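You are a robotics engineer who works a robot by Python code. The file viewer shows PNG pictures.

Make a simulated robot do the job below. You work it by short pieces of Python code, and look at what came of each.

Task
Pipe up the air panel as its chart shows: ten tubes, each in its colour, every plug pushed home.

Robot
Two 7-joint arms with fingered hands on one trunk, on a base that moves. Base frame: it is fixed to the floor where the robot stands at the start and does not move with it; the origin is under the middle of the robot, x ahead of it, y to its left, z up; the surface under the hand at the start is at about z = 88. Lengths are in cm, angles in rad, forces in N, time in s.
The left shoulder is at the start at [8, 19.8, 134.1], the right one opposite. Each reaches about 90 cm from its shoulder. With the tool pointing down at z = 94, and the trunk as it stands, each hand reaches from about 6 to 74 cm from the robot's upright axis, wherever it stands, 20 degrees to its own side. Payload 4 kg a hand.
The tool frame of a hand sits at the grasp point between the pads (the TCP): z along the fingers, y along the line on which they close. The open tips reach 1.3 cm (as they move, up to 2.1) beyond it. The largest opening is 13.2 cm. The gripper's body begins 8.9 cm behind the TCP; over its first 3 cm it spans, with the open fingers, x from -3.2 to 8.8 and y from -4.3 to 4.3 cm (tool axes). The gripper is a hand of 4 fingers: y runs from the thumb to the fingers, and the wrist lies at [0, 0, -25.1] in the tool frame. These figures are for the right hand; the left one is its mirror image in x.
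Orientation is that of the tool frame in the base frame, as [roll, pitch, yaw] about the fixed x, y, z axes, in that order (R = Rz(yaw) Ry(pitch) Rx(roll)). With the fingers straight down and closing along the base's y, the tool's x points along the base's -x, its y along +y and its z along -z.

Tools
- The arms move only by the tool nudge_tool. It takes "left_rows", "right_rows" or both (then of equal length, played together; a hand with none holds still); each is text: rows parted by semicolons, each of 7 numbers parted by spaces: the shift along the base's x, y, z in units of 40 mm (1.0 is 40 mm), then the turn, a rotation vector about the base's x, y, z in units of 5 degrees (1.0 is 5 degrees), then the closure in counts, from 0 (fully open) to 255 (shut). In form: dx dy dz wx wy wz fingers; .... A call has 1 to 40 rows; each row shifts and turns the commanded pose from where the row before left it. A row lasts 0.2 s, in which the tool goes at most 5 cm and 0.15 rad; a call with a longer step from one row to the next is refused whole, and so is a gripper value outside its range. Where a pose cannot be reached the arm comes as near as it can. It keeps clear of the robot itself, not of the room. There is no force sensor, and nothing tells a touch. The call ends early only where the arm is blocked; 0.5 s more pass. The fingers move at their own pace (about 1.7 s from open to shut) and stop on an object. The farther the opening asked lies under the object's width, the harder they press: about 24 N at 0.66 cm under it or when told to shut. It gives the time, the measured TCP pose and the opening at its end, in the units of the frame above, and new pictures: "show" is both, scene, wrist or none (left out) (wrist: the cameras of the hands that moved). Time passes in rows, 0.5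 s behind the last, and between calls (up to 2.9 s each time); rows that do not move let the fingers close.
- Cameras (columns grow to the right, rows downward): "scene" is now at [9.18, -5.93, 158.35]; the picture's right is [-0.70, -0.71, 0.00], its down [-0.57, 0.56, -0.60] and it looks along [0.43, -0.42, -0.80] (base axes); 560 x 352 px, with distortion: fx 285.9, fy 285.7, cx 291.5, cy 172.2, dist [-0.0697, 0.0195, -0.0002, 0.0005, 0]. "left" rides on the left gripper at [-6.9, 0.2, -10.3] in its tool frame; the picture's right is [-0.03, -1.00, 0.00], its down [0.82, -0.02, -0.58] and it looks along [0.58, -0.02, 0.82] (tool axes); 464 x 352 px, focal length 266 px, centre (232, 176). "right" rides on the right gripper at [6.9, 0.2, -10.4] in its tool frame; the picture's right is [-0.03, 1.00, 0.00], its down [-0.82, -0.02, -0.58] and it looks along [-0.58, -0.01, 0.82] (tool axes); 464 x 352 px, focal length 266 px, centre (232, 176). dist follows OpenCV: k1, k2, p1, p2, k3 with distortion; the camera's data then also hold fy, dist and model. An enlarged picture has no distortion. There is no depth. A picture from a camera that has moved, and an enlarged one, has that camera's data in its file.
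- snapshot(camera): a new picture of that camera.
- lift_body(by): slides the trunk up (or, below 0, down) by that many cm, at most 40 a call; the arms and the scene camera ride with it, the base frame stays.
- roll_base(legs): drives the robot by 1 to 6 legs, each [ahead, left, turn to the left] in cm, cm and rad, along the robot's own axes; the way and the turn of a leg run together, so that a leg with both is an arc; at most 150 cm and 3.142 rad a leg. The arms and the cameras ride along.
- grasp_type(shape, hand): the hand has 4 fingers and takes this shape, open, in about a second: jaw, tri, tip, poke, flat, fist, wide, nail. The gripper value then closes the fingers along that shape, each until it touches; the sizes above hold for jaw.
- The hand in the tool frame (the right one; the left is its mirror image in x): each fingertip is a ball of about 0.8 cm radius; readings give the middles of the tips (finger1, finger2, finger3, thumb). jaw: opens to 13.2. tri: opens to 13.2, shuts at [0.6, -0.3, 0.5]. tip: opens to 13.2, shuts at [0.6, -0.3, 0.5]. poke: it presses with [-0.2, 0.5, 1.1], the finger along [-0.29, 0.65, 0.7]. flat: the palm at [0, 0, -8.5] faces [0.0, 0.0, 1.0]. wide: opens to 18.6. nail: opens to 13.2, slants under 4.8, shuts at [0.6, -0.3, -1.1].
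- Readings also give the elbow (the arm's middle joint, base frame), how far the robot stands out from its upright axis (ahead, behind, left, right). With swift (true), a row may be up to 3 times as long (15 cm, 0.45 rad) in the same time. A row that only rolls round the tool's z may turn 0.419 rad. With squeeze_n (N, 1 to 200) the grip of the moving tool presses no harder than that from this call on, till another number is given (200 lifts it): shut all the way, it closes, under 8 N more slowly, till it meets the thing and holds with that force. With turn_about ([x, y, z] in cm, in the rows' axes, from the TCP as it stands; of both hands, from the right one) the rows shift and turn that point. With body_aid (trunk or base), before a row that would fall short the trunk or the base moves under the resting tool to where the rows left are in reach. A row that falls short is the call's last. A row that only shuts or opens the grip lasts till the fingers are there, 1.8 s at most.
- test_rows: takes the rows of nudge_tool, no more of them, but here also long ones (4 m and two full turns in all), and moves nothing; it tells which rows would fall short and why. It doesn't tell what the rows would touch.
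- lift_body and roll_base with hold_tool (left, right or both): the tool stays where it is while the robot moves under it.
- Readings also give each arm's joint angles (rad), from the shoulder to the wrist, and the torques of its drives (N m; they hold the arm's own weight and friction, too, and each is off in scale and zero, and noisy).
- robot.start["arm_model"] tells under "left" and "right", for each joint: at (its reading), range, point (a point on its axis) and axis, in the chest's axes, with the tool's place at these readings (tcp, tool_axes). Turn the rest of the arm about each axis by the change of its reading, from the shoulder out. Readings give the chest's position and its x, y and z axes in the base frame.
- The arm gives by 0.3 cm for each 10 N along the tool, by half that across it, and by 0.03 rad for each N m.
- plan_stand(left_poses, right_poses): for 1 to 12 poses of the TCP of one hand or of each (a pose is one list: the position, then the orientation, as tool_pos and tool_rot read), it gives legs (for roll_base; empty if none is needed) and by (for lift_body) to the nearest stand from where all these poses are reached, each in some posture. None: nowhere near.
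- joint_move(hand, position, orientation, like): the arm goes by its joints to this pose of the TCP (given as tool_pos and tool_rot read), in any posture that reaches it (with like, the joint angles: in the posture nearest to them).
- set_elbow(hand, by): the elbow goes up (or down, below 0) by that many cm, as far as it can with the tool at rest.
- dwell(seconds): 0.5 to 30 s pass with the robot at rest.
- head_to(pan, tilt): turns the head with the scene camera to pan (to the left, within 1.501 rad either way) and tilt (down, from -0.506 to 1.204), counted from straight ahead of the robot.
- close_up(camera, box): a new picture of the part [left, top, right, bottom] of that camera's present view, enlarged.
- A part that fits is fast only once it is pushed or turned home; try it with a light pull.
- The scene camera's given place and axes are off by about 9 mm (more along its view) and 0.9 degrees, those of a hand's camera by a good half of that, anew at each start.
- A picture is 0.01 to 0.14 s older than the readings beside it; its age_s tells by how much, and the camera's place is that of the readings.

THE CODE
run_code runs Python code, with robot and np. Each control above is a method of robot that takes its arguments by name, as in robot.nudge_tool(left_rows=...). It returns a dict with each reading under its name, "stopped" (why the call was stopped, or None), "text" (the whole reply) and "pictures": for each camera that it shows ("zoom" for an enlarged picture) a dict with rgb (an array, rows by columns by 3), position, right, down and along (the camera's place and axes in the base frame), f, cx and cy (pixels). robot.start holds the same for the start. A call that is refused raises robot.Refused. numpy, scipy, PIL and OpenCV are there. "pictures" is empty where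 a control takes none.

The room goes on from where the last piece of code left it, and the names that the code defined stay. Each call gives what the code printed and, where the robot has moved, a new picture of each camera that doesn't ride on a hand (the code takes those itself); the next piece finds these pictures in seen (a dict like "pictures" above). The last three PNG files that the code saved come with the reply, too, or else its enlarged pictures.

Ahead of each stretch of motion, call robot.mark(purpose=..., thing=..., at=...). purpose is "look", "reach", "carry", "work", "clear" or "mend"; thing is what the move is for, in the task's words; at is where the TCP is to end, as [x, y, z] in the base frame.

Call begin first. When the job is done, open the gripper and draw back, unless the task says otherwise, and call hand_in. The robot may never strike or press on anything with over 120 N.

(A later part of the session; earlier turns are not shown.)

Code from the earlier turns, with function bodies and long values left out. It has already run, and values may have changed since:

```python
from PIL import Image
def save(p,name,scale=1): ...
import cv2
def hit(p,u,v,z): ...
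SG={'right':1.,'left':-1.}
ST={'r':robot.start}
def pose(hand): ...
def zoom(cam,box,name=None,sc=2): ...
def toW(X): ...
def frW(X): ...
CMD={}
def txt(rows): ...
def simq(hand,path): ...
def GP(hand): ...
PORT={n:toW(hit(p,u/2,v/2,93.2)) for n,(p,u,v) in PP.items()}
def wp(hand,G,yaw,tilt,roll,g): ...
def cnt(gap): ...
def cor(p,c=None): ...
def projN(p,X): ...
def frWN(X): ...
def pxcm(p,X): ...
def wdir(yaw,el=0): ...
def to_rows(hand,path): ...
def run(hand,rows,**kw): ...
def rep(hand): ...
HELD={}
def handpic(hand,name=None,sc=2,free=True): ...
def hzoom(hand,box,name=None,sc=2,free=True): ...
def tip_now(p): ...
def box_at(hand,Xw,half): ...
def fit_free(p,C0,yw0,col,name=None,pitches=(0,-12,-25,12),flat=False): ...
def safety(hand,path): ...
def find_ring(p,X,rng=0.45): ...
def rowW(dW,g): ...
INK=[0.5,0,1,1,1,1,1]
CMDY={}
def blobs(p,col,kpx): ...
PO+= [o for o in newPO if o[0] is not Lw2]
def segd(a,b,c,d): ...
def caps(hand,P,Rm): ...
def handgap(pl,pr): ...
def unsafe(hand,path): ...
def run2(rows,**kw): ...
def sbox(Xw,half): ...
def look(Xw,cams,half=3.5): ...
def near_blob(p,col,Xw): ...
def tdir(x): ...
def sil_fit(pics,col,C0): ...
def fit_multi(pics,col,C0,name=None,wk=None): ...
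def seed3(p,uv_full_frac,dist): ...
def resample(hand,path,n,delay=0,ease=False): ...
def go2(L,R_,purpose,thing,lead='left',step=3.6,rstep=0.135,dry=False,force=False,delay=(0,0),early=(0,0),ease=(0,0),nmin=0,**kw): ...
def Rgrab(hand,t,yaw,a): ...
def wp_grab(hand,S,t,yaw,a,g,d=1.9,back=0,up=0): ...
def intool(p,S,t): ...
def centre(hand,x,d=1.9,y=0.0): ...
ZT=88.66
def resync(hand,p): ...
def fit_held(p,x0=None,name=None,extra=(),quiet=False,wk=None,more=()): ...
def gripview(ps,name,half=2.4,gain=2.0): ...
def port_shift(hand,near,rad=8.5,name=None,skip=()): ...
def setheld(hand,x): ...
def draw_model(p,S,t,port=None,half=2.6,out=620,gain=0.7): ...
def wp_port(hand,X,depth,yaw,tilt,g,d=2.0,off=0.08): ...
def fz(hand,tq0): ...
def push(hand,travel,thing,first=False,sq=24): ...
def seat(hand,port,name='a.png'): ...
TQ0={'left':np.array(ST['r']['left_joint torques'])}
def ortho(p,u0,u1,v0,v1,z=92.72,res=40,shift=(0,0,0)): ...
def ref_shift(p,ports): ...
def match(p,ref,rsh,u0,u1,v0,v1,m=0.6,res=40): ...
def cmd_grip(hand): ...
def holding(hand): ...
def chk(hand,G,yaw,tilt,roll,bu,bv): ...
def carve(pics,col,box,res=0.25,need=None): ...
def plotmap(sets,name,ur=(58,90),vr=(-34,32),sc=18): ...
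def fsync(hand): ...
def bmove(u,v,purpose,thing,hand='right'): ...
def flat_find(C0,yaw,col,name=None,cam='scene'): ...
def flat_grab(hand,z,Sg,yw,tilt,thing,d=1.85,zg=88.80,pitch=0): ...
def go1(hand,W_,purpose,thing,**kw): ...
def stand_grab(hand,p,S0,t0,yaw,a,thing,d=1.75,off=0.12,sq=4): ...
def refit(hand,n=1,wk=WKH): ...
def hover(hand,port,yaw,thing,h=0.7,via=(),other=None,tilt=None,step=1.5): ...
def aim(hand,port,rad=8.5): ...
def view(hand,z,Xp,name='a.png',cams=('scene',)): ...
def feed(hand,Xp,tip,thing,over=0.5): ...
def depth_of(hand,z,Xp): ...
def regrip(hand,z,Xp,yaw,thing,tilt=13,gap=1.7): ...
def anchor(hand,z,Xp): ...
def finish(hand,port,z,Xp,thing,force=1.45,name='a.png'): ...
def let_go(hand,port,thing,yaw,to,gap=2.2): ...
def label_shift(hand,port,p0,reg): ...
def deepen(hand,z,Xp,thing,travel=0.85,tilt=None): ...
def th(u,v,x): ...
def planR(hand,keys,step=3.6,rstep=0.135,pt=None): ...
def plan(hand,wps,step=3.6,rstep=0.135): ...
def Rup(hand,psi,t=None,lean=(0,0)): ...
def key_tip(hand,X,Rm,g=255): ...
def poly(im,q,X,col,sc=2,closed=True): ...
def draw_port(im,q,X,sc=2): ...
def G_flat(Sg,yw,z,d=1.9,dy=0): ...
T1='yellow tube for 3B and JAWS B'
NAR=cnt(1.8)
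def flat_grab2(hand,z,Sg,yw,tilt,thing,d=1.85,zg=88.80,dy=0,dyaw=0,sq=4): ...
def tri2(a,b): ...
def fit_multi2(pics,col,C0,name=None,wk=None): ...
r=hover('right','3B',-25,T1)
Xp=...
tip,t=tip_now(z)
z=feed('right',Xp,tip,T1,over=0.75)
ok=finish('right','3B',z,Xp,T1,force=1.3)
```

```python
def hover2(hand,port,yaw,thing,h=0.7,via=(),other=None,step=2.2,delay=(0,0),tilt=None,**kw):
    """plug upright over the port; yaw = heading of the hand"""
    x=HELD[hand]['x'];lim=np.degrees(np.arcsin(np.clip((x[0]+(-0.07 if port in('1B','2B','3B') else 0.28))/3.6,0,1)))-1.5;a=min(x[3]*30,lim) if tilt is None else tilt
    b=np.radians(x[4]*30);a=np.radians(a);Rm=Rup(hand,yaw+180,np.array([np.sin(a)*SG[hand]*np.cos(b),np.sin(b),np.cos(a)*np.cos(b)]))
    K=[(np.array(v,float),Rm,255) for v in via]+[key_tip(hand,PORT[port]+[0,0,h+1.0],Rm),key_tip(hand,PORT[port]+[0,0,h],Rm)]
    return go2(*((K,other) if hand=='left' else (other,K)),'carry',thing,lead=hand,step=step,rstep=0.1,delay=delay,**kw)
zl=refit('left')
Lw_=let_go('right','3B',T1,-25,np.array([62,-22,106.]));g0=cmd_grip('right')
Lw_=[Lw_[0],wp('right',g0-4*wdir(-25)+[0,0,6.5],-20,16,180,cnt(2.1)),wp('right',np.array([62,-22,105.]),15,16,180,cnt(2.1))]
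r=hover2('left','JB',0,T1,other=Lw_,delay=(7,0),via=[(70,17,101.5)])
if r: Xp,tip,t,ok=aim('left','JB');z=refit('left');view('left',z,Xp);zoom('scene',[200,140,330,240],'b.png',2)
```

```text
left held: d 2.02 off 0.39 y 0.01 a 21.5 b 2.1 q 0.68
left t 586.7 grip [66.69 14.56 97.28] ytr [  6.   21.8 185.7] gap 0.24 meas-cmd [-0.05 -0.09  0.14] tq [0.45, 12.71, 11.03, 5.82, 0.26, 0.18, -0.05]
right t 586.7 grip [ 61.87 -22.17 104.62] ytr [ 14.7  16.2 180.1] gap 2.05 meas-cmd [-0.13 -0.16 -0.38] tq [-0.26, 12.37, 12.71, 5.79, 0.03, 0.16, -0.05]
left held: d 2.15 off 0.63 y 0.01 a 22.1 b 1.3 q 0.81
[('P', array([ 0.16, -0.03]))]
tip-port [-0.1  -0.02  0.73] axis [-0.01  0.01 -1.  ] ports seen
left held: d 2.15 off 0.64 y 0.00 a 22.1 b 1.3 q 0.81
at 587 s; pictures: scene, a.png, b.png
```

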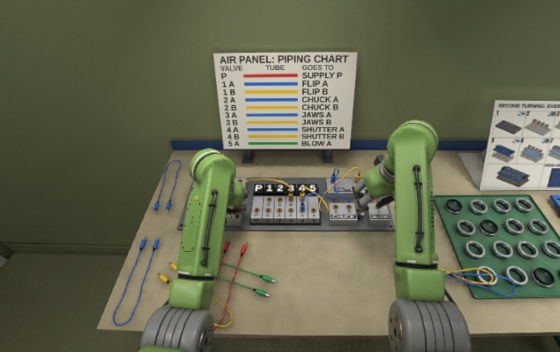

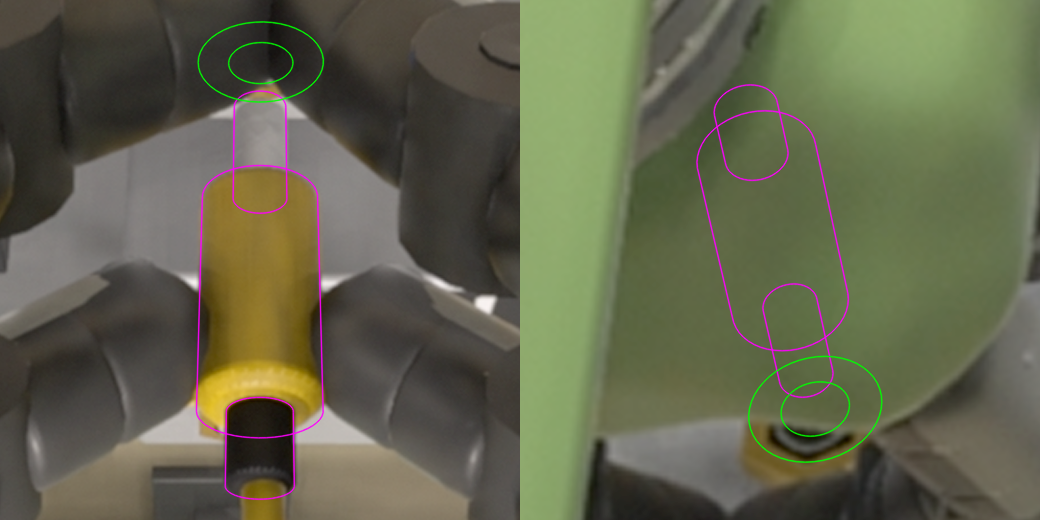

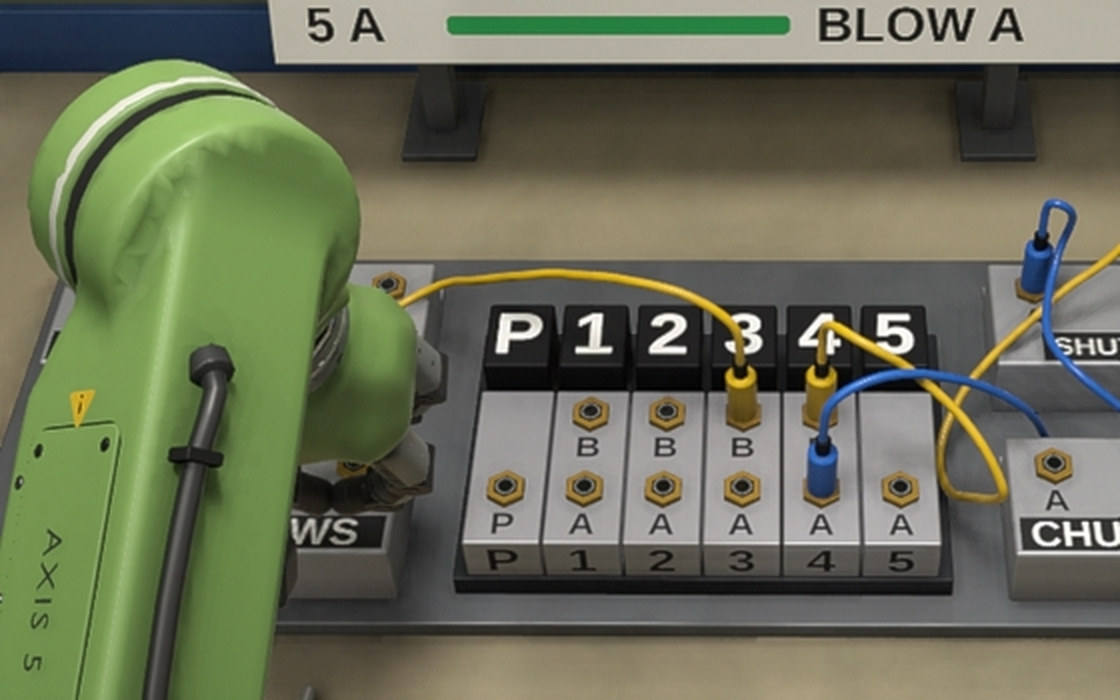

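```python
p=handpic('left','h.png'); print([(n,'hand' in p_) for p_,n,uv in PO if n in('JB','JA','FA','FB','SUP','CA','CB','BL')])
print(label_shift('left','JB',p,(62.6,65.2,13.2,20.2)))
def plug_on_ray(hand,off):
    """keep the plug's picture, but put it at this offset from the pinch"""
    h=HELD[hand];x=h['x'];o=np.array([6.9*SG[hand],0.2,-10.35]);d=h['S']-o;a=np.radians(x[3]*30);n=np.array([np.cos(a)*SG[hand],0,-np.sin(a)]);t=np.array([np.sin(a)*SG[hand],0,np.cos(a)])
    k=(off-x[1])/(-d@n);q=h['q'];setheld(hand,[x[0]+k*(d@t),off,x[2]+k*d[1],x[3],x[4]]);HELD[hand]['q']=q;return HELD[hand]['x']
print(plug_on_ray('left',0.33),tip_now(z)[0]-PORT['JB'])
```

```text
[('JA', True), ('JB', True), ('CA', True), ('CB', True), ('BL', True), ('SUP', False), ('FA', False), ('FB', False), ('JA', False), ('JB', False), ('CA', False), ('CB', False), ('BL', False), ('SUP', False), ('FA', False), ('FB', False), ('JA', False), ('JB', False), ('CA', False), ('CB', False), ('BL', False), ('BL', True), ('SUP', True), ('FA', True), ('FB', True), ('JA', True), ('JB', True), ('SUP', True)]
(array([ 0.12, -0.03,  0.  ]), 0.9598689079284668)
(array([ 0.12, -0.03,  0.  ]), 0.9643946886062622)
[ 0.12 -0.03  0.  ]
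[1.94 0.33 0.01 0.74 0.04] [-0.24 -0.06  0.94]
at 587 s; pictures: h.png
```

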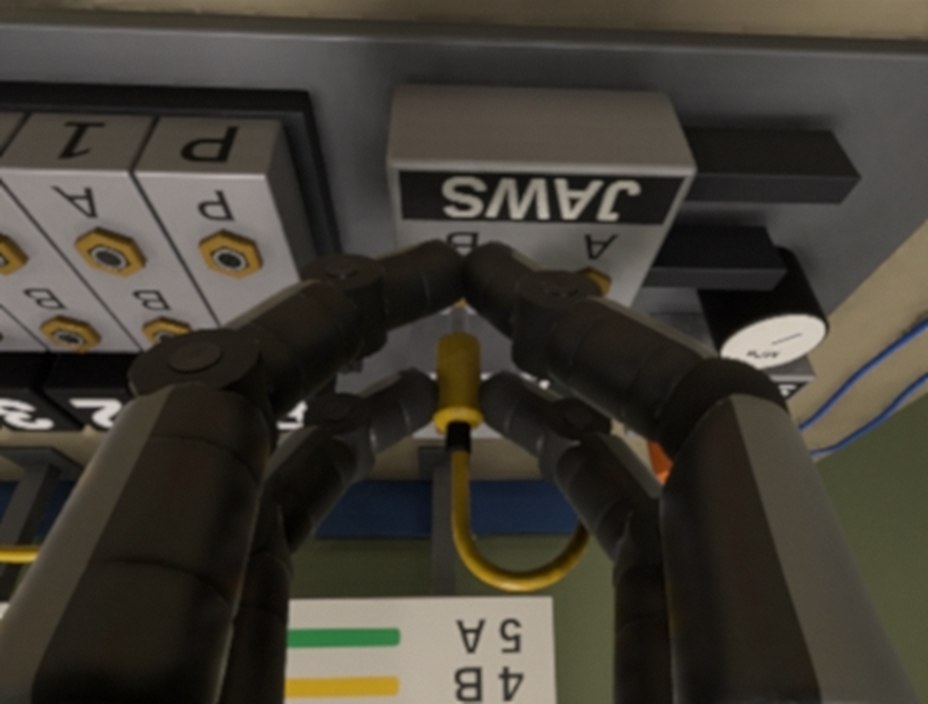

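```python
Xp=PORT['JB']+[0.13,-0.03,0];plug_on_ray('left',0.42);tip,t=tip_now(z);print(tip-Xp)
z=feed('left',Xp,tip,T1,over=0.75);print('depth',depth_of('left',z,Xp),ST['r']['left_fingertips'][1:3],z['P']-CMD['left'][0]);view('left',z,Xp,cams=())
```

```text
[-0.28 -0.03  0.88]
left held: d 2.22 off 0.89 y 0.01 a 23.8 b 1.4 q 0.77
t 587.8 F [-1.5 -0.3  4.3] tip-port [ 0.31  0.08 -0.78] axis [-0.03  0.01 -1.  ]
depth 0.541057670503946 [[1.88, 1.18, 0.63], [1.76, -1.2, 0.63]] [-0.22  0.06  0.36]
at 588 s; pictures: scene, a.png
```

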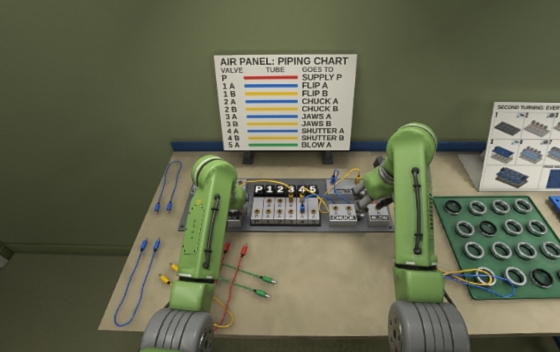

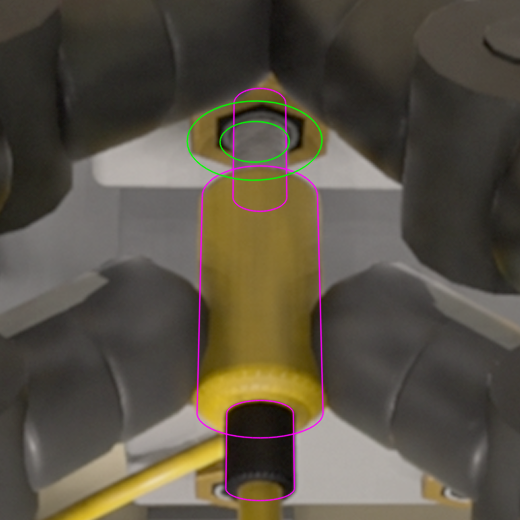

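```python
def ring_now(hand,Xp):
    zt=hzoom(hand,box_at(hand,Xp,2.0),free=False);return zt,find_ring(zt,Xp,0.35)
zt,(X2,uv,sc)=ring_now('left',Xp);print(X2-Xp,sc);p=handpic('left',free=False);print(label_shift('left','JB',p,(62.6,65.2,13.2,20.2)),toW(p['P']+p['R']@GP('left')),toW(z['P']+z['R']@GP('left')))
x_=HELD['left']['x'].copy();print(anchor('left',zt|{'P':z['P'],'R':z['R']} if 0 else z,Xp+(X2-Xp)*(sc>0.5)))
```

```text
[-0.14  0.06  0.  ] 0.9303879737854004
(array([0.03, 0.  , 0.  ]), 0.8378913998603821)
(array([0.03, 0.  , 0.  ]), 0.8474605083465576)
[0.03 0.   0.  ] [66.8  14.65 95.88] [66.8  14.65 95.88]
in tool: d 1.92 off 0.42 y 0.02 a 23.8 b 1.4
anchored by -0.55, depth 0.47
0.4685096398382298
at 588 s; pictures: 1110_zoom.png, 1113_zoom.png
```

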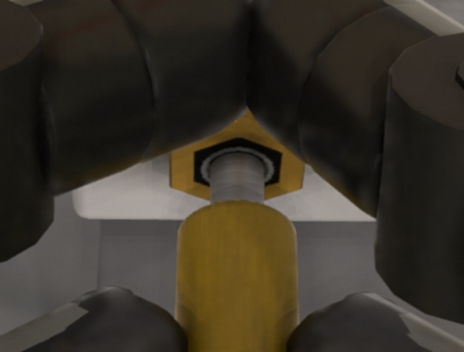

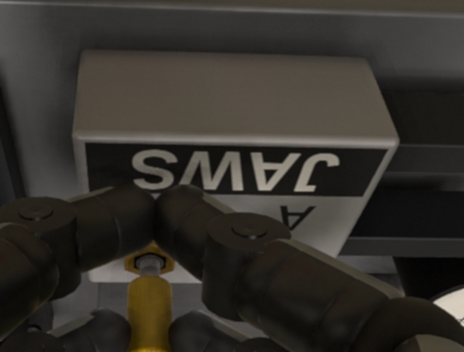

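```python
Xp=PORT['JB']+[0.02,0.02,0]
push('left',0.3,T1);z=refit('left',wk=INK);print('depth',depth_of('left',z,Xp))
z_=regrip('left',z,Xp,0,T1)
if z_ is not None:
    x=HELD['left']['x'];dep=depth_of('left',z_,Xp)
    if dep>0.4 and HELD['left']['q']>0.6 and abs(x[2])<0.3 and abs(x[3]*30-13)<8: print(finish('left','JB',z_,Xp,T1,force=1.3))
    else: view('left',z_,Xp,cams=())
```

```text
left t 588.3 grip [66.95 14.64 95.5 ] meas-cmd [-0.07 -0.04  0.28] F [-1.2 -0.4  4.9]
left held: d 2.09 off 0.75 y 0.02 a 25.0 b 0.7 q 0.71
depth 0.7609991911776746
depth 0.76 lag 0.29
left t 590.3 grip [66.88 14.78 95.77] ytr [  1.5  12.8 181.4] gap 1.64 meas-cmd [-0.17  0.11  0.26] tq [0.1, 14.23, 11.28, 5.48, 0.34, 0.07, 0.03]
left held: d 2.17 off 0.46 y 0.03 a 13.1 b -0.7 q 0.72
tip-port [ 0.19  0.1  -0.9 ] axis [-0.    0.02 -1.  ] depth 0.72
in tool: d 2.00 off 0.26 y 0.02 a 13.1 b -0.7
anchored by -0.26, depth 0.73
pressed: lag 0.99 F [-1.4  0.6 15.2] tips [[1.79, 1.11, 0.34], [1.74, -1.07, 0.42]]
left held: d 0.96 off 0.65 y 0.03 a -28.5 b -0.4 q 0.54
depth by size 0.67, by port axis 0.99
False
at 592 s; pictures: scene, a.png
```

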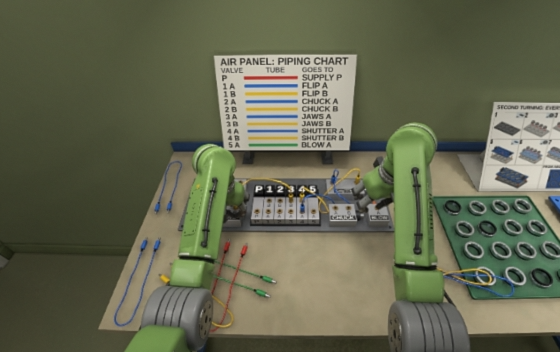

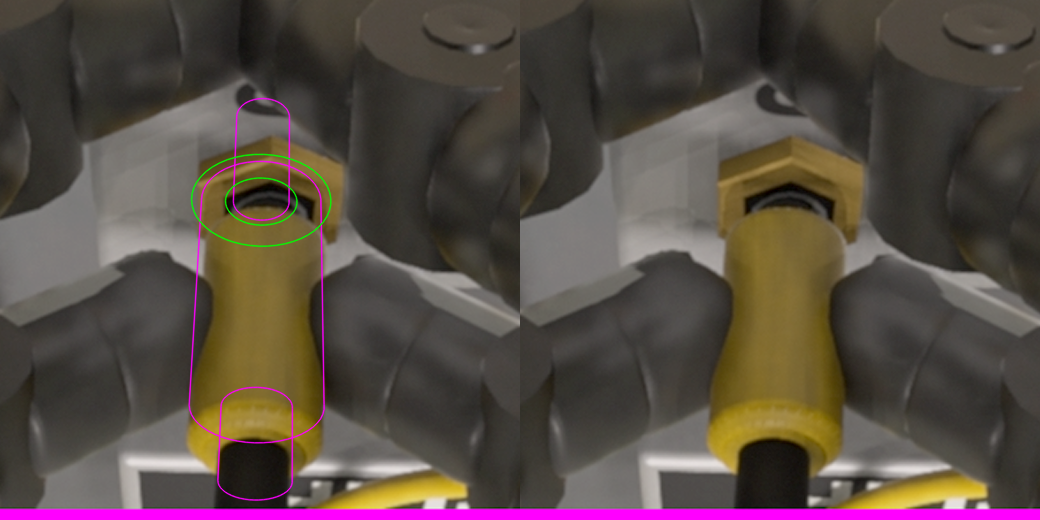

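```python
z=hzoom('left',[158,125,292,255],free=False);fit_held(z,[1.1,0.15,0,13/30,0],'a.png',wk=[0.2,0,0.6,1,1,1,1]);print(tip_now(z)[0]-Xp,tip_now(z)[1],depth_of('left',z,Xp))
zt,(X2,uv,sc)=ring_now('left',Xp);print(X2-Xp,sc);rep('left');print(toW(z['P']+z['R']@GP('left')),ST['r']['left_fingertips'])
zs=look(Xp+[0,0,1.5],['scene'],4)[0];save(zs,'b.png',1);pr=handpic('right');print(projN(cor(pr),frW(Xp)))
```

```text
left held: d 1.35 off 0.38 y 0.03 a 16.9 b -1.2 q 0.70
[ 0.32  0.07 -1.08] [-0.05  0.03 -1.  ] 0.7610611503524041
[0.24 0.07 0.  ] 0.8916200399398804
left t 592.2 grip [67.29 14.81 94.68] ytr [  1.2  13.6 181.1] gap 0.0 meas-cmd [0.21 0.06 0.99] tq [-0.59, 7.1, 3.44, 0.43, 0.48, -0.2, -0.03]
[67.24 14.7  94.69] [[-1.81, 0.6, 0.67], [1.79, 1.11, 0.34], [1.74, -1.07, 0.42], [-1.75, -0.36, 0.48]]
[[530.41 181.76]]
at 592 s; pictures: a.png, b.png
```

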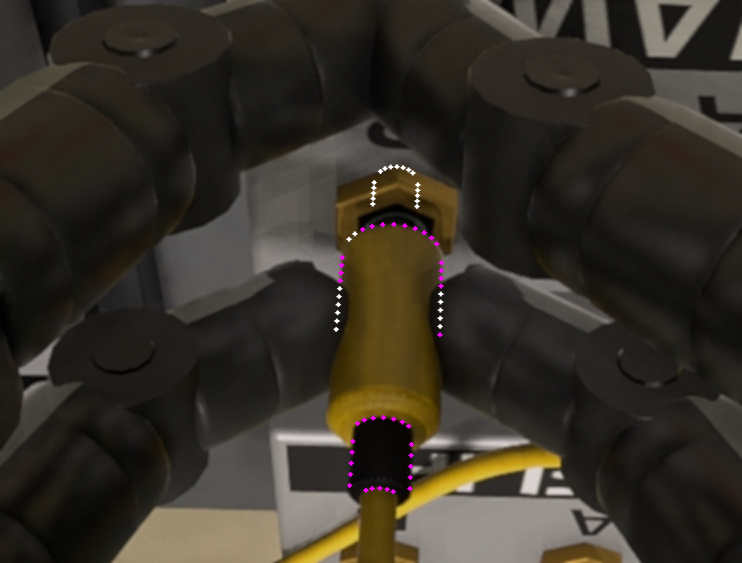

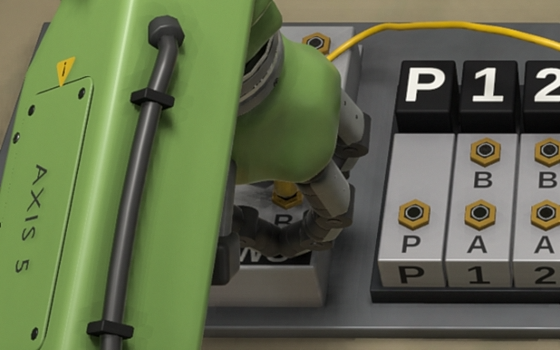

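```python
g0=cmd_grip('left');y=CMDY['left'];print(y)
r=go1('left',[wp('left',g0+[0.1,0,-0.75],0,8,180,255)],'work',T1,step=0.4,rstep=0.06);print('F',fz('left',TQ0['left']).round(1),ST['r']['left_fingertips'][1:3])
z=hzoom('left',[158,125,292,255],free=False);fit_held(z,[1.1,0.15,0,9/30,0],'a.png',wk=[0.2,0,0.6,1,1,1,1]);zt,(X2,uv,sc)=ring_now('left',Xp);print(X2-Xp,sc,depth_of('left',z,X2))
```

```text
[0, 13, 180]
left t 593.0 grip [67.43 14.67 94.22] ytr [  0.8   8.8 180.6] gap 0.0 meas-cmd [ 0.26 -0.08  1.28] tq [-0.46, 3.6, 0.19, -2.05, 0.55, -0.28, -0.12]
F [-0.6  0.7 21.9] [[1.79, 1.11, 0.34], [1.74, -1.07, 0.42]]
left held: d 1.25 off 0.23 y -0.01 a 15.2 b -1.9 q 0.72
[-0.37  0.05  0.  ] 0.6184130907058716 0.6940824831205674
at 593 s; pictures: scene, a.png
```

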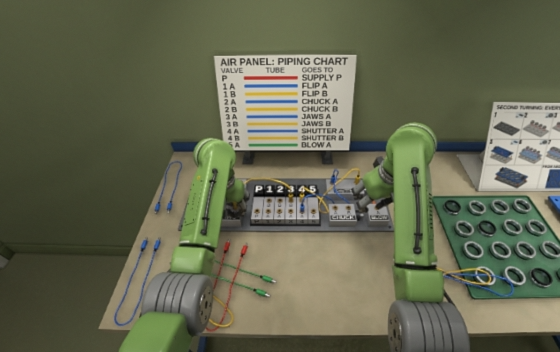

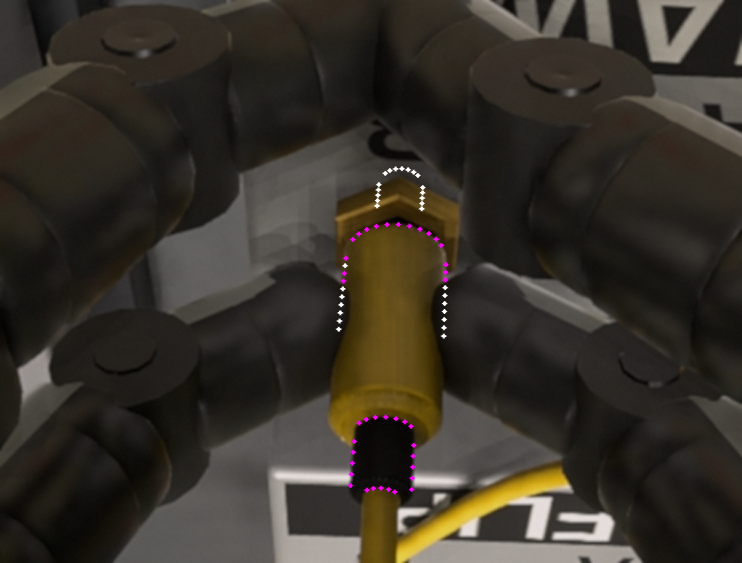

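```python
def seatpic(hand,Xp,name='a.png'):
    zt=hzoom(hand,box_at(hand,Xp+[0,0,0.2],1.3),free=False);im0=cv2.resize(np.clip(255*(np.asarray(zt['rgb'])/255.)**0.6,0,255).astype(np.uint8),None,fx=2,fy=2,interpolation=cv2.INTER_CUBIC);Image.fromarray(im0[60:560]).save(name);print(cor(zt)['along'][2],pxcm(cor(zt),frW(Xp))*2);return zt
seatpic('left',Xp);zs=look(Xp+[0,0,0.5],['scene'],2)[0];save(zs,'b.png',1)
```

```text
-0.7204379462617055 215.23550046877486
at 593 s; pictures: a.png, b.png
```

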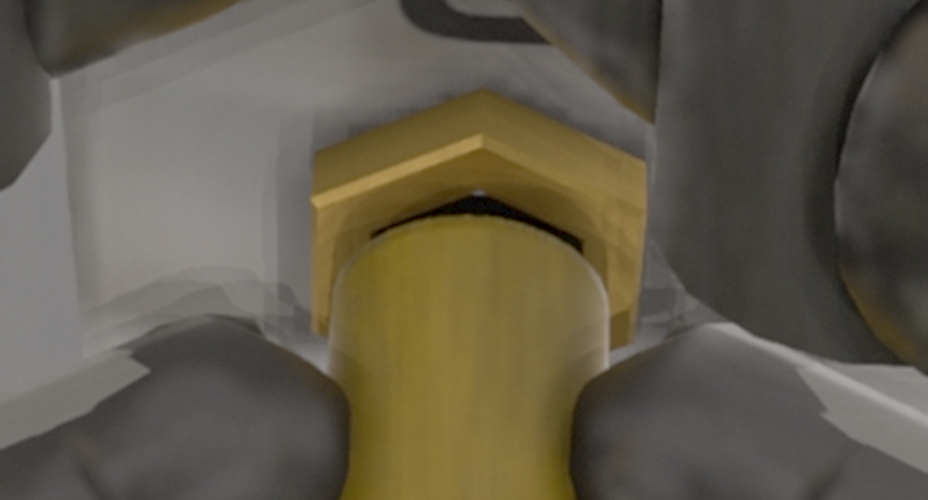

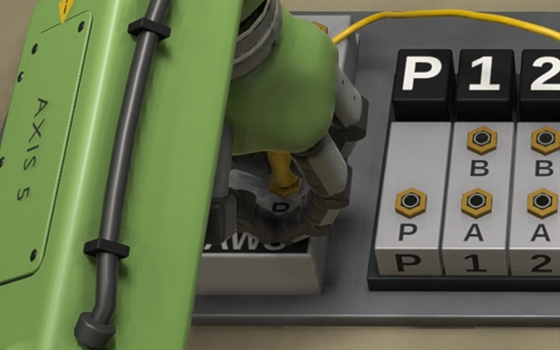

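```python
robot.mark(purpose='work',thing=T1,at=list(CMD['left'][0].round(1)))
run('left',[rowW([-0.15,0.04,-0.05],255),rowW([-0.15,0.04,-0.05],255)]);rep('left');print('F',fz('left',TQ0['left']).round(1))
z=hzoom('left',[158,125,292,255],free=False);fit_held(z,[1.1,0.15,0,10/30,0],wk=[0.2,0,0.6,1,1,1,1]);print(tip_now(z)[1]);seatpic('left',Xp)
```

```text
left t 593.6 grip [67.39 14.68 94.21] ytr [ -0.1   8.8 179.8] gap 0.0 meas-cmd [ 0.51 -0.15  1.37] tq [0.52, 1.83, -0.24, -2.69, 0.44, -1.04, 0.05]
F [ 3.6 -0.3 21.2]
left held: d 1.45 off 0.51 y -0.02 a 15.8 b -1.6 q 0.68
[-0.12  0.03 -0.99]
-0.7203667746691149 214.78918746955577
at 594 s; pictures: scene, a.png
```

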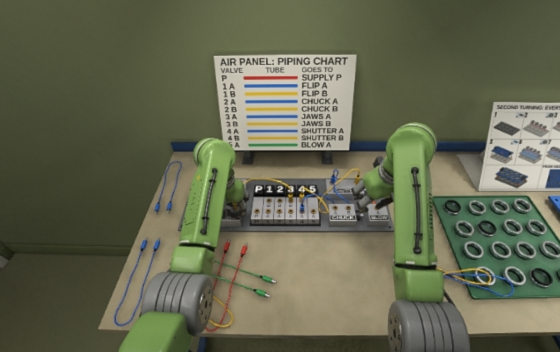

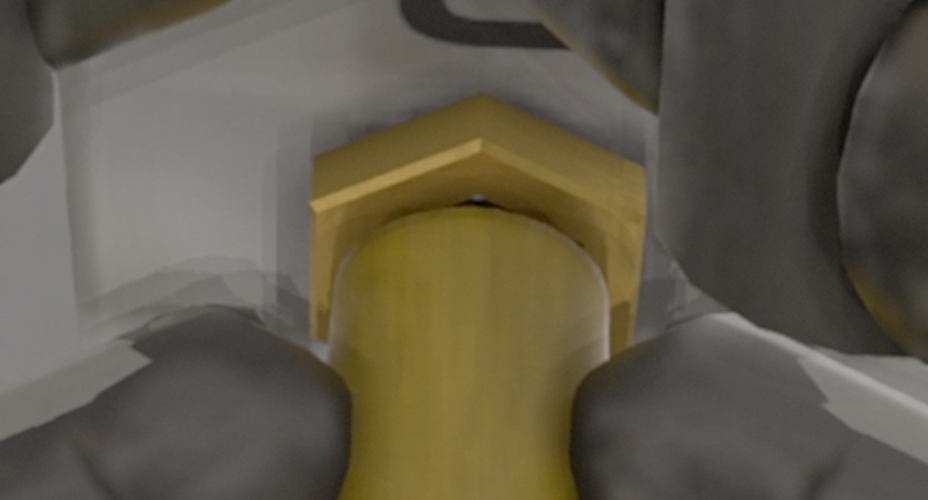

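```python
robot.mark(purpose='work',thing=T1,at=list(pose('left')[0].round(1)))
dl=np.array([0.3,-0.05,1.37+0.4])/4;run('left',[rowW(dl,255)]*4);rep('left');print('F',fz('left',TQ0['left']).round(1));seatpic('left',Xp)
```

```text
left t 594.7 grip [67.11 14.75 94.26] ytr [ -1.2   7.7 178.9] gap 0.0 meas-cmd [-0.07 -0.03 -0.32] tq [-0.14, 16.58, 12.84, 5.98, 0.34, -0.13, 0.08]
F [ 1.7 -0.  -3.8]
-0.7328815511445064 210.84104053934735
at 595 s; pictures: scene, a.png
```

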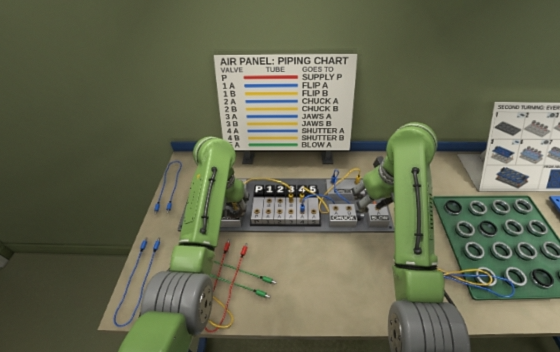

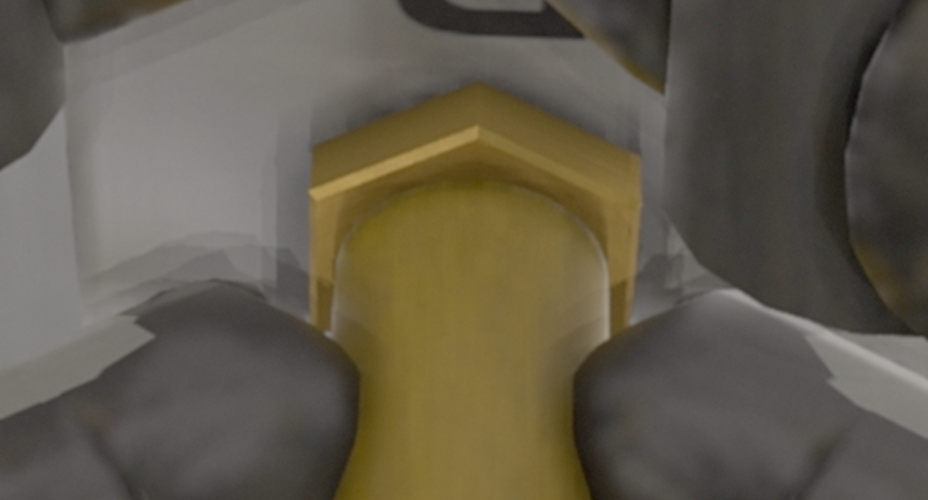

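```python
Lw_=let_go('left','JB',T1,0,np.array([60,17,104.]));g0=cmd_grip('left')
Lw_=[wp('left',g0-1.6*wdir(0)+[0,0,1.6],0,12,180,cnt(2.1)),wp('left',g0+[-4.5,0.5,5.5],-8,16,180,cnt(2.1)),wp('left',np.array([60,16,104.]),-20,18,180,cnt(2.1))]
r=go1('left',Lw_,'clear',T1,step=2.6)
zs=zoom('scene',[400,230,540,320],'a.png',2);zp=zoom('scene',[190,150,390,250],'b.png',2)
```

```text
left t 597.6 grip [ 59.98  15.98 103.94] ytr [-19.   18.2 181.1] gap 2.25 meas-cmd [-0.02 -0.02 -0.07] tq [0.5, 10.6, 10.42, 5.31, 0.45, 0.27, -0.01]
at 598 s; pictures: scene, a.png, b.png
```

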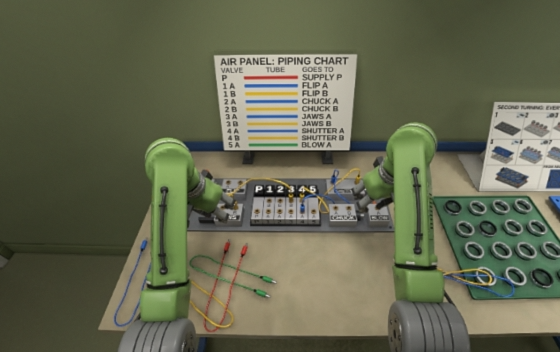

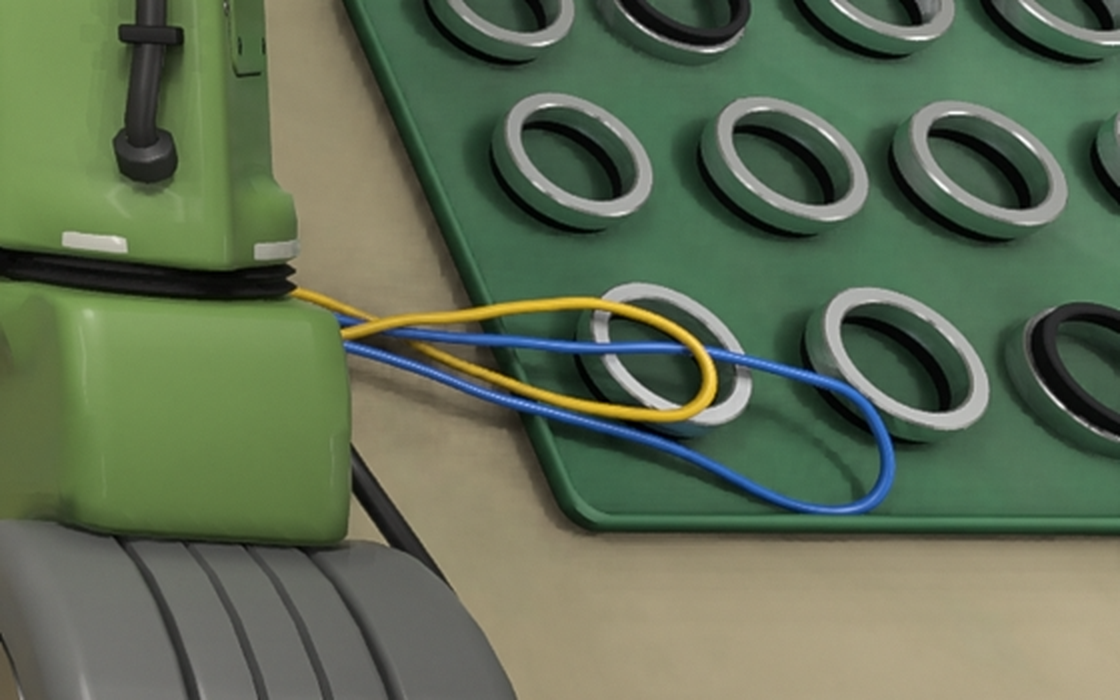

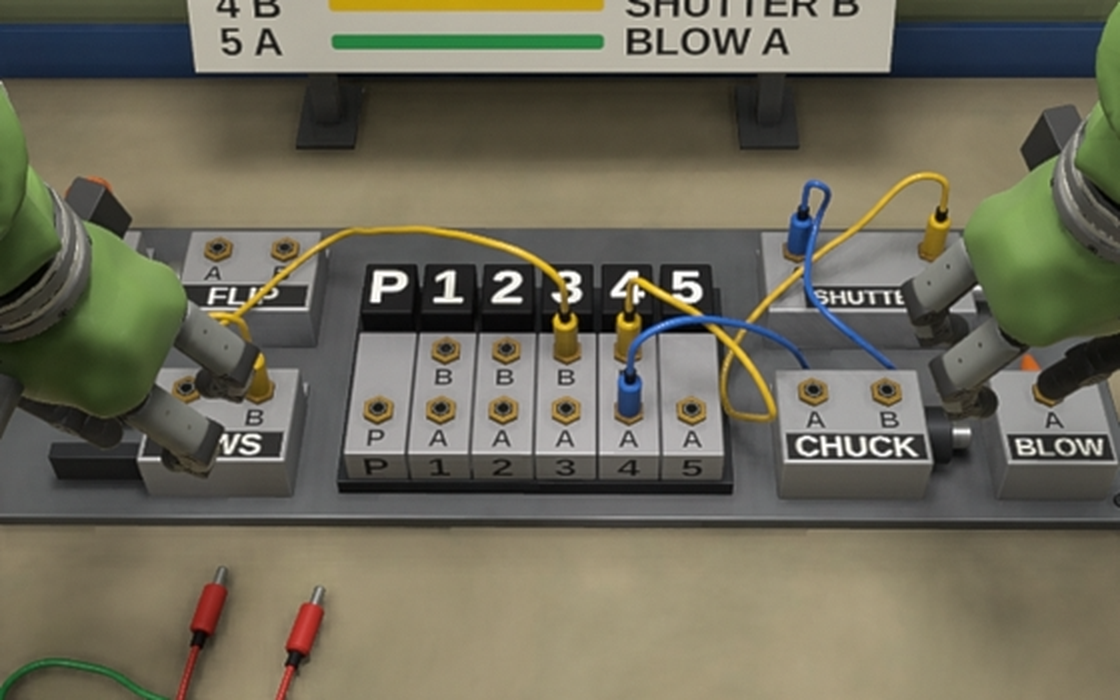

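```python
p=handpic('right','h.png');print(projN(cor(p),frWN(np.array([[49,-34,88.66],[46.5,-34,88.66]]))));pl=handpic('left','b.png');print(projN(cor(pl),frWN(np.array([[49,-34,88.66]]))))
print(chk('right',[46.5,-34,88.8],90,62,0,3.7,-2),chk('left',[56,-14,90.7],-20,18,180,3.7,-2),chk('right',[55,-15,134],75,142,5,3.7,-2))
```

```text
[[  37.5  -319.02]
 [  14.62 -462.42]]
[[-251.38   99.61]]
(False, array([ 59.,  21.,  23.,  34., 116., 111.])) (False, array([ 50.,  15.,  19.,  10., 111.,  80.])) (False, array([ 45.,  10.,  18.,  22., 108.,  80.]))
at 598 s; pictures: h.png, b.png
```

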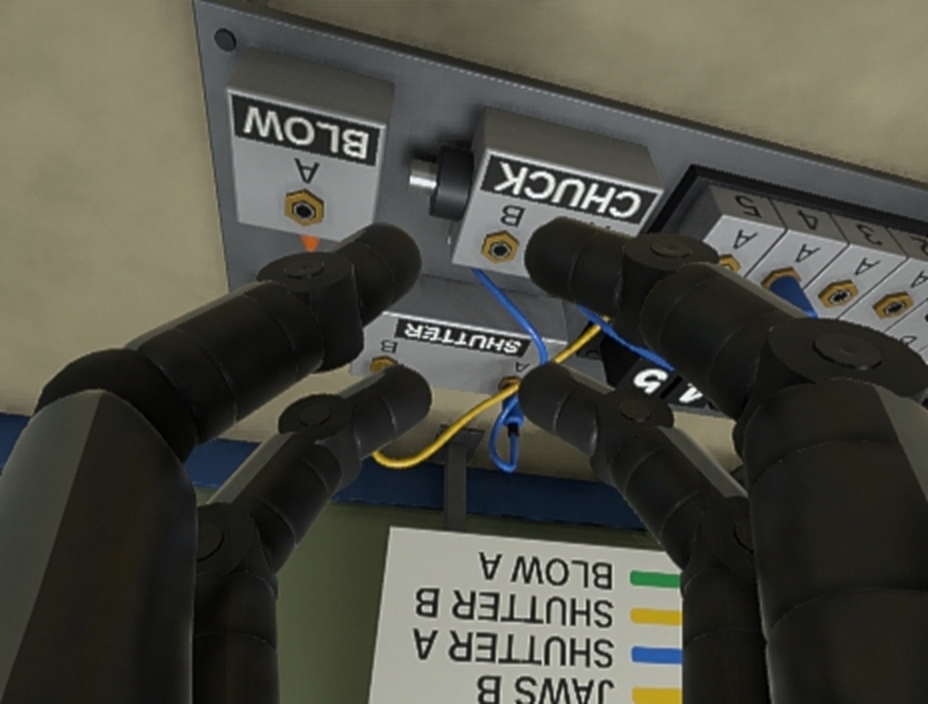

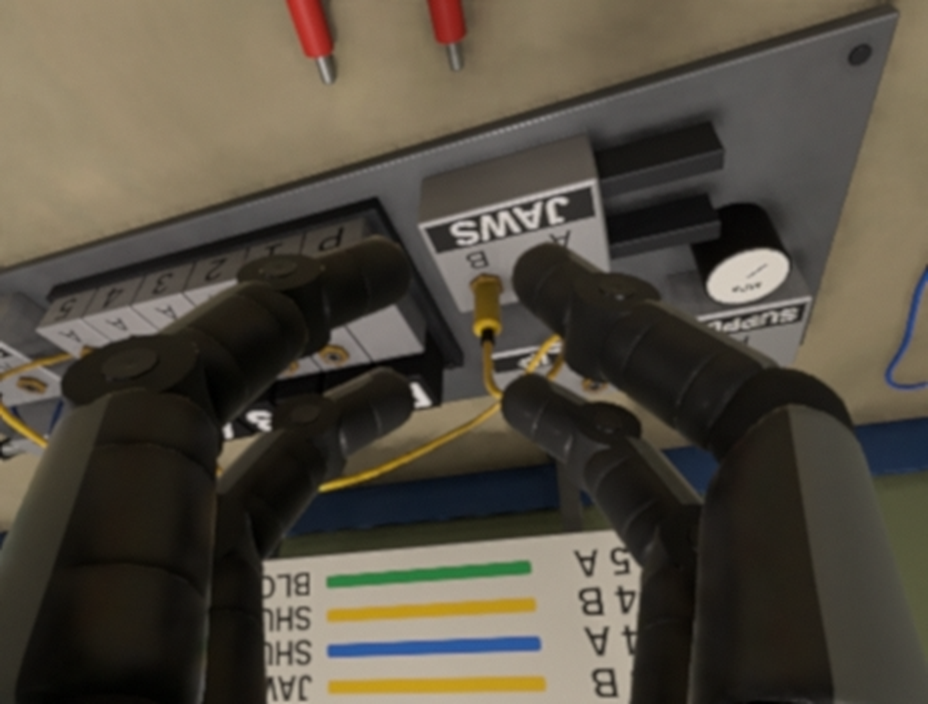

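```python
T2='yellow tube for 2B and CHUCK B'
for tl in (62,66,70):
    W_=[wp('right',np.array([53,-29,101.]),60,35,80,NAR),wp('right',np.array([46.4,-34,92.5]),90,tl,0,NAR),wp('right',np.array([46.4,-34,88.8]),90,tl,0,NAR)];path=plan('right',W_)
    print(tl,unsafe('right',path)[0],unsafe('right',path)[1].max(0).round(0),simq('right',path)[-1].round(2),robot.test_rows(right_rows=txt(to_rows('right',path)))['text'][:100])
```

```text
62 True [ 60.  22.  24.  35. 116. 121.] [ 0.76  0.29  0.78  0.2   1.98 -2.75  0.49  0.  ] every row is in reach
right fingertips at the last pose, as now bent (base frame): [[35.0, -72.9, 91
66 True [ 61.  22.  24.  35. 116. 121.] [ 0.78  0.39  0.64  0.18  2.06 -2.81  0.52  0.  ] right hand would fall short: row 19 (row 19: joint 4, 6 at its end (1 is at the shoulder); short by 
70 True [ 62.  23.  24.  36. 116. 121.] [ 0.79  0.51  0.48  0.15  2.11 -2.83  0.51  0.  ] right hand would fall short: row 19, 20 (row 19: joint 4, 6 at its end (1 is at the shoulder); short
at 598 s; pictures: scene
```

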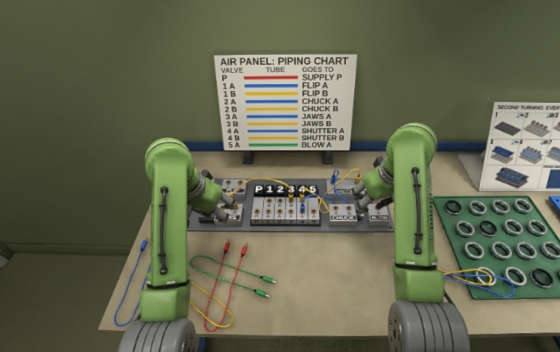

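```python
for b in ((2,-15),(0,-16)): print(b,chk('right',[46.4,-34,88.8],90,68,0,*b),chk('right',[46.4,-34,92.5],90,68,0,*b),chk('left',[56,-16,90.7],-20,18,180,*b),chk('right',[55,-17,134],75,142,5,*b),chk('left',PORT['2B']+[0,0,2],-25,15,180,*b),chk('right',PORT['CB']+[0,0,4],10,25,180,*b))
bmove(1,-16,'reach',T2,'right')
for tl in (62,66,70,73):
    W_=[wp('right',np.array([51,-36,98.]),60,35,70,NAR),wp('right',np.array([46.4,-34,92.5]),90,tl,0,NAR),wp('right',np.array([46.4,-34,88.8]),90,tl,0,NAR)];path=plan('right',W_)
    print(tl,unsafe('right',path)[0],unsafe('right',path)[1].max(0).round(0),simq('right',path)[-1].round(2),robot.test_rows(right_rows=txt(to_rows('right',path)))['text'][:100])
zs=zoom('scene',sbox(np.array([47,-40,88.6]),11),'a.png',2)
```

```text
(2, -15) (False, array([ 56.,  14.,  20.,  27., 110., 109.])) (False, array([ 54.,  13.,  19.,  26., 110., 114.])) (False, array([ 46.,  11.,  18.,  15., 109.,  83.])) (False, array([ 46.,  11.,  18.,  19., 109.,  70.])) (False, array([ 55.,  22.,  30.,  20., 116.,  82.])) (False, array([ 49.,  17.,  24.,  15., 112.,  80.]))
(0, -16) (False, array([ 57.,  16.,  21.,  27., 111., 106.])) (False, array([ 55.,  14.,  20.,  27., 110., 111.])) (False, array([ 48.,  12.,  19.,  15., 109.,  82.])) (False, array([ 48.,  13.,  20.,  19., 109.,  71.])) (False, array([ 57.,  24.,  31.,  20., 119.,  78.])) (False, array([ 52.,  19.,  26.,  14., 113.,  77.]))
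base [  1.06 -16.18 136.09] [-1.46, -38.69, -0.423]
62 False [ 54.  16.  24.  26. 112. 112.] [ 0.48 -0.13  1.14  0.3   1.83 -2.36  0.41  0.  ] every row is in reach
right fingertips at the last pose, as now bent (base frame): [[35.2, -72.6, 92
66 False [ 56.  16.  24.  26. 112. 112.] [ 0.5  -0.06  1.08  0.25  1.9  -2.39  0.4   0.  ] every row is in reach
right fingertips at the last pose, as now bent (base frame): [[35.1, -72.8, 92
70 False [ 57.  16.  24.  27. 112. 113.] [ 0.52  0.    1.    0.2   1.97 -2.43  0.39  0.  ] every row is in reach
right fingertips at the last pose, as now bent (base frame): [[35.0, -73.1, 92
73 False [ 58.  16.  24.  28. 112. 113.] [ 0.53  0.06  0.94  0.17  2.02 -2.46  0.38  0.  ] every row is in reach
right fingertips at the last pose, as now bent (base frame): [[34.9, -73.2, 92
at 600 s; pictures: scene, a.png
```

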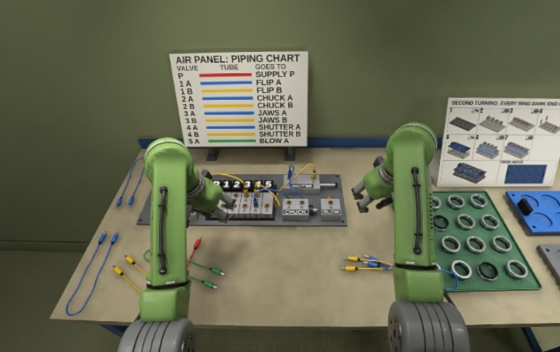

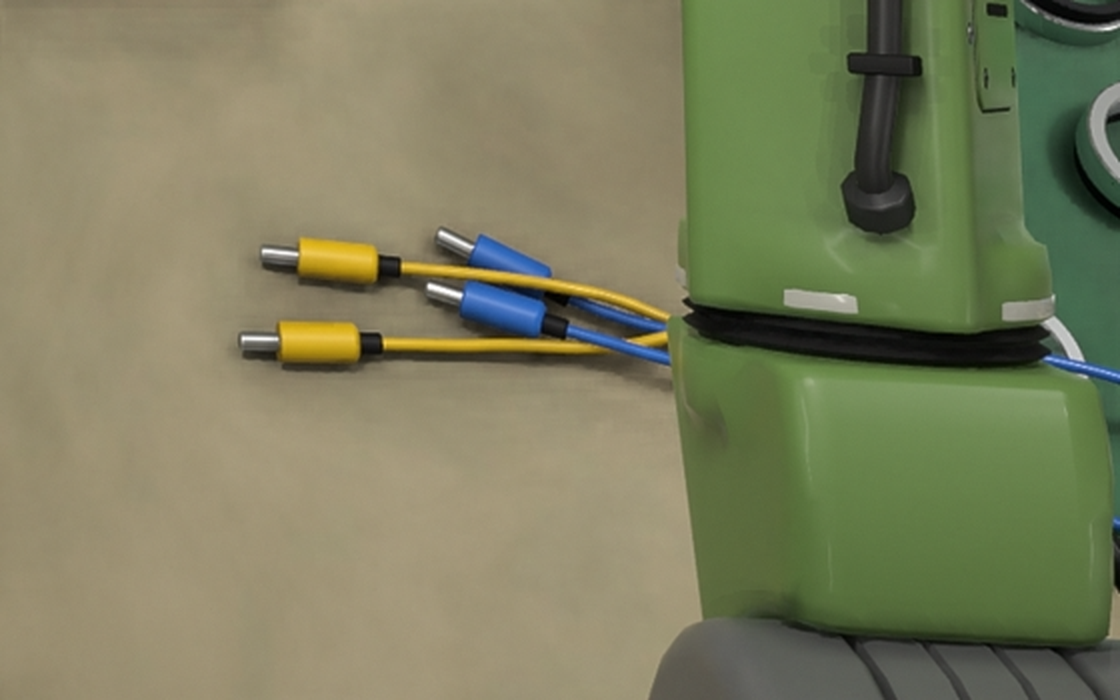

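```python
q=cor(zs);C1=toW(hit(q,338/2,260/2,ZT));C2=toW(hit(q,319/2,342/2,ZT));Sg,yw=flat_find(C1,88,'y');S2,yw2=flat_find(C2,90,'y')
W_=[wp('right',np.array([53,-35.5,98.]),60,35,70,NAR),wp('right',G_flat(Sg,yw,91.6,d=2.0,dy=-0.15),yw+4,68,0,NAR)]
r=go1('right',W_,'reach',T2)
if r:
    z=hzoom('right',box_at('right',Sg-1.0*wdir(yw),3.0));Sg,yw,_=fit_free(z,Sg-1.3*wdir(yw),yw,'y','a.png',flat=True);handpic('right','h.png')
```

```text
plug [ 49.9  -33.45  88.66] yaw 82.9 res 0.014
plug [ 47.02 -32.39  88.66] yaw 88.2 res 0.012
right t 604.3 grip [ 49.88 -34.17  91.69] ytr [86.8 67.9 -0.2] gap 1.77 meas-cmd [-0.07 -0.    0.09] tq [-0.19, 13.29, 11.43, 5.31, 0.93, 0.31, 0.02]
shoulder [ 49.97 -32.27  88.66] yaw 81.0 pitch -2.9 score 55/70
at 604 s; pictures: scene, a.png, h.png
```

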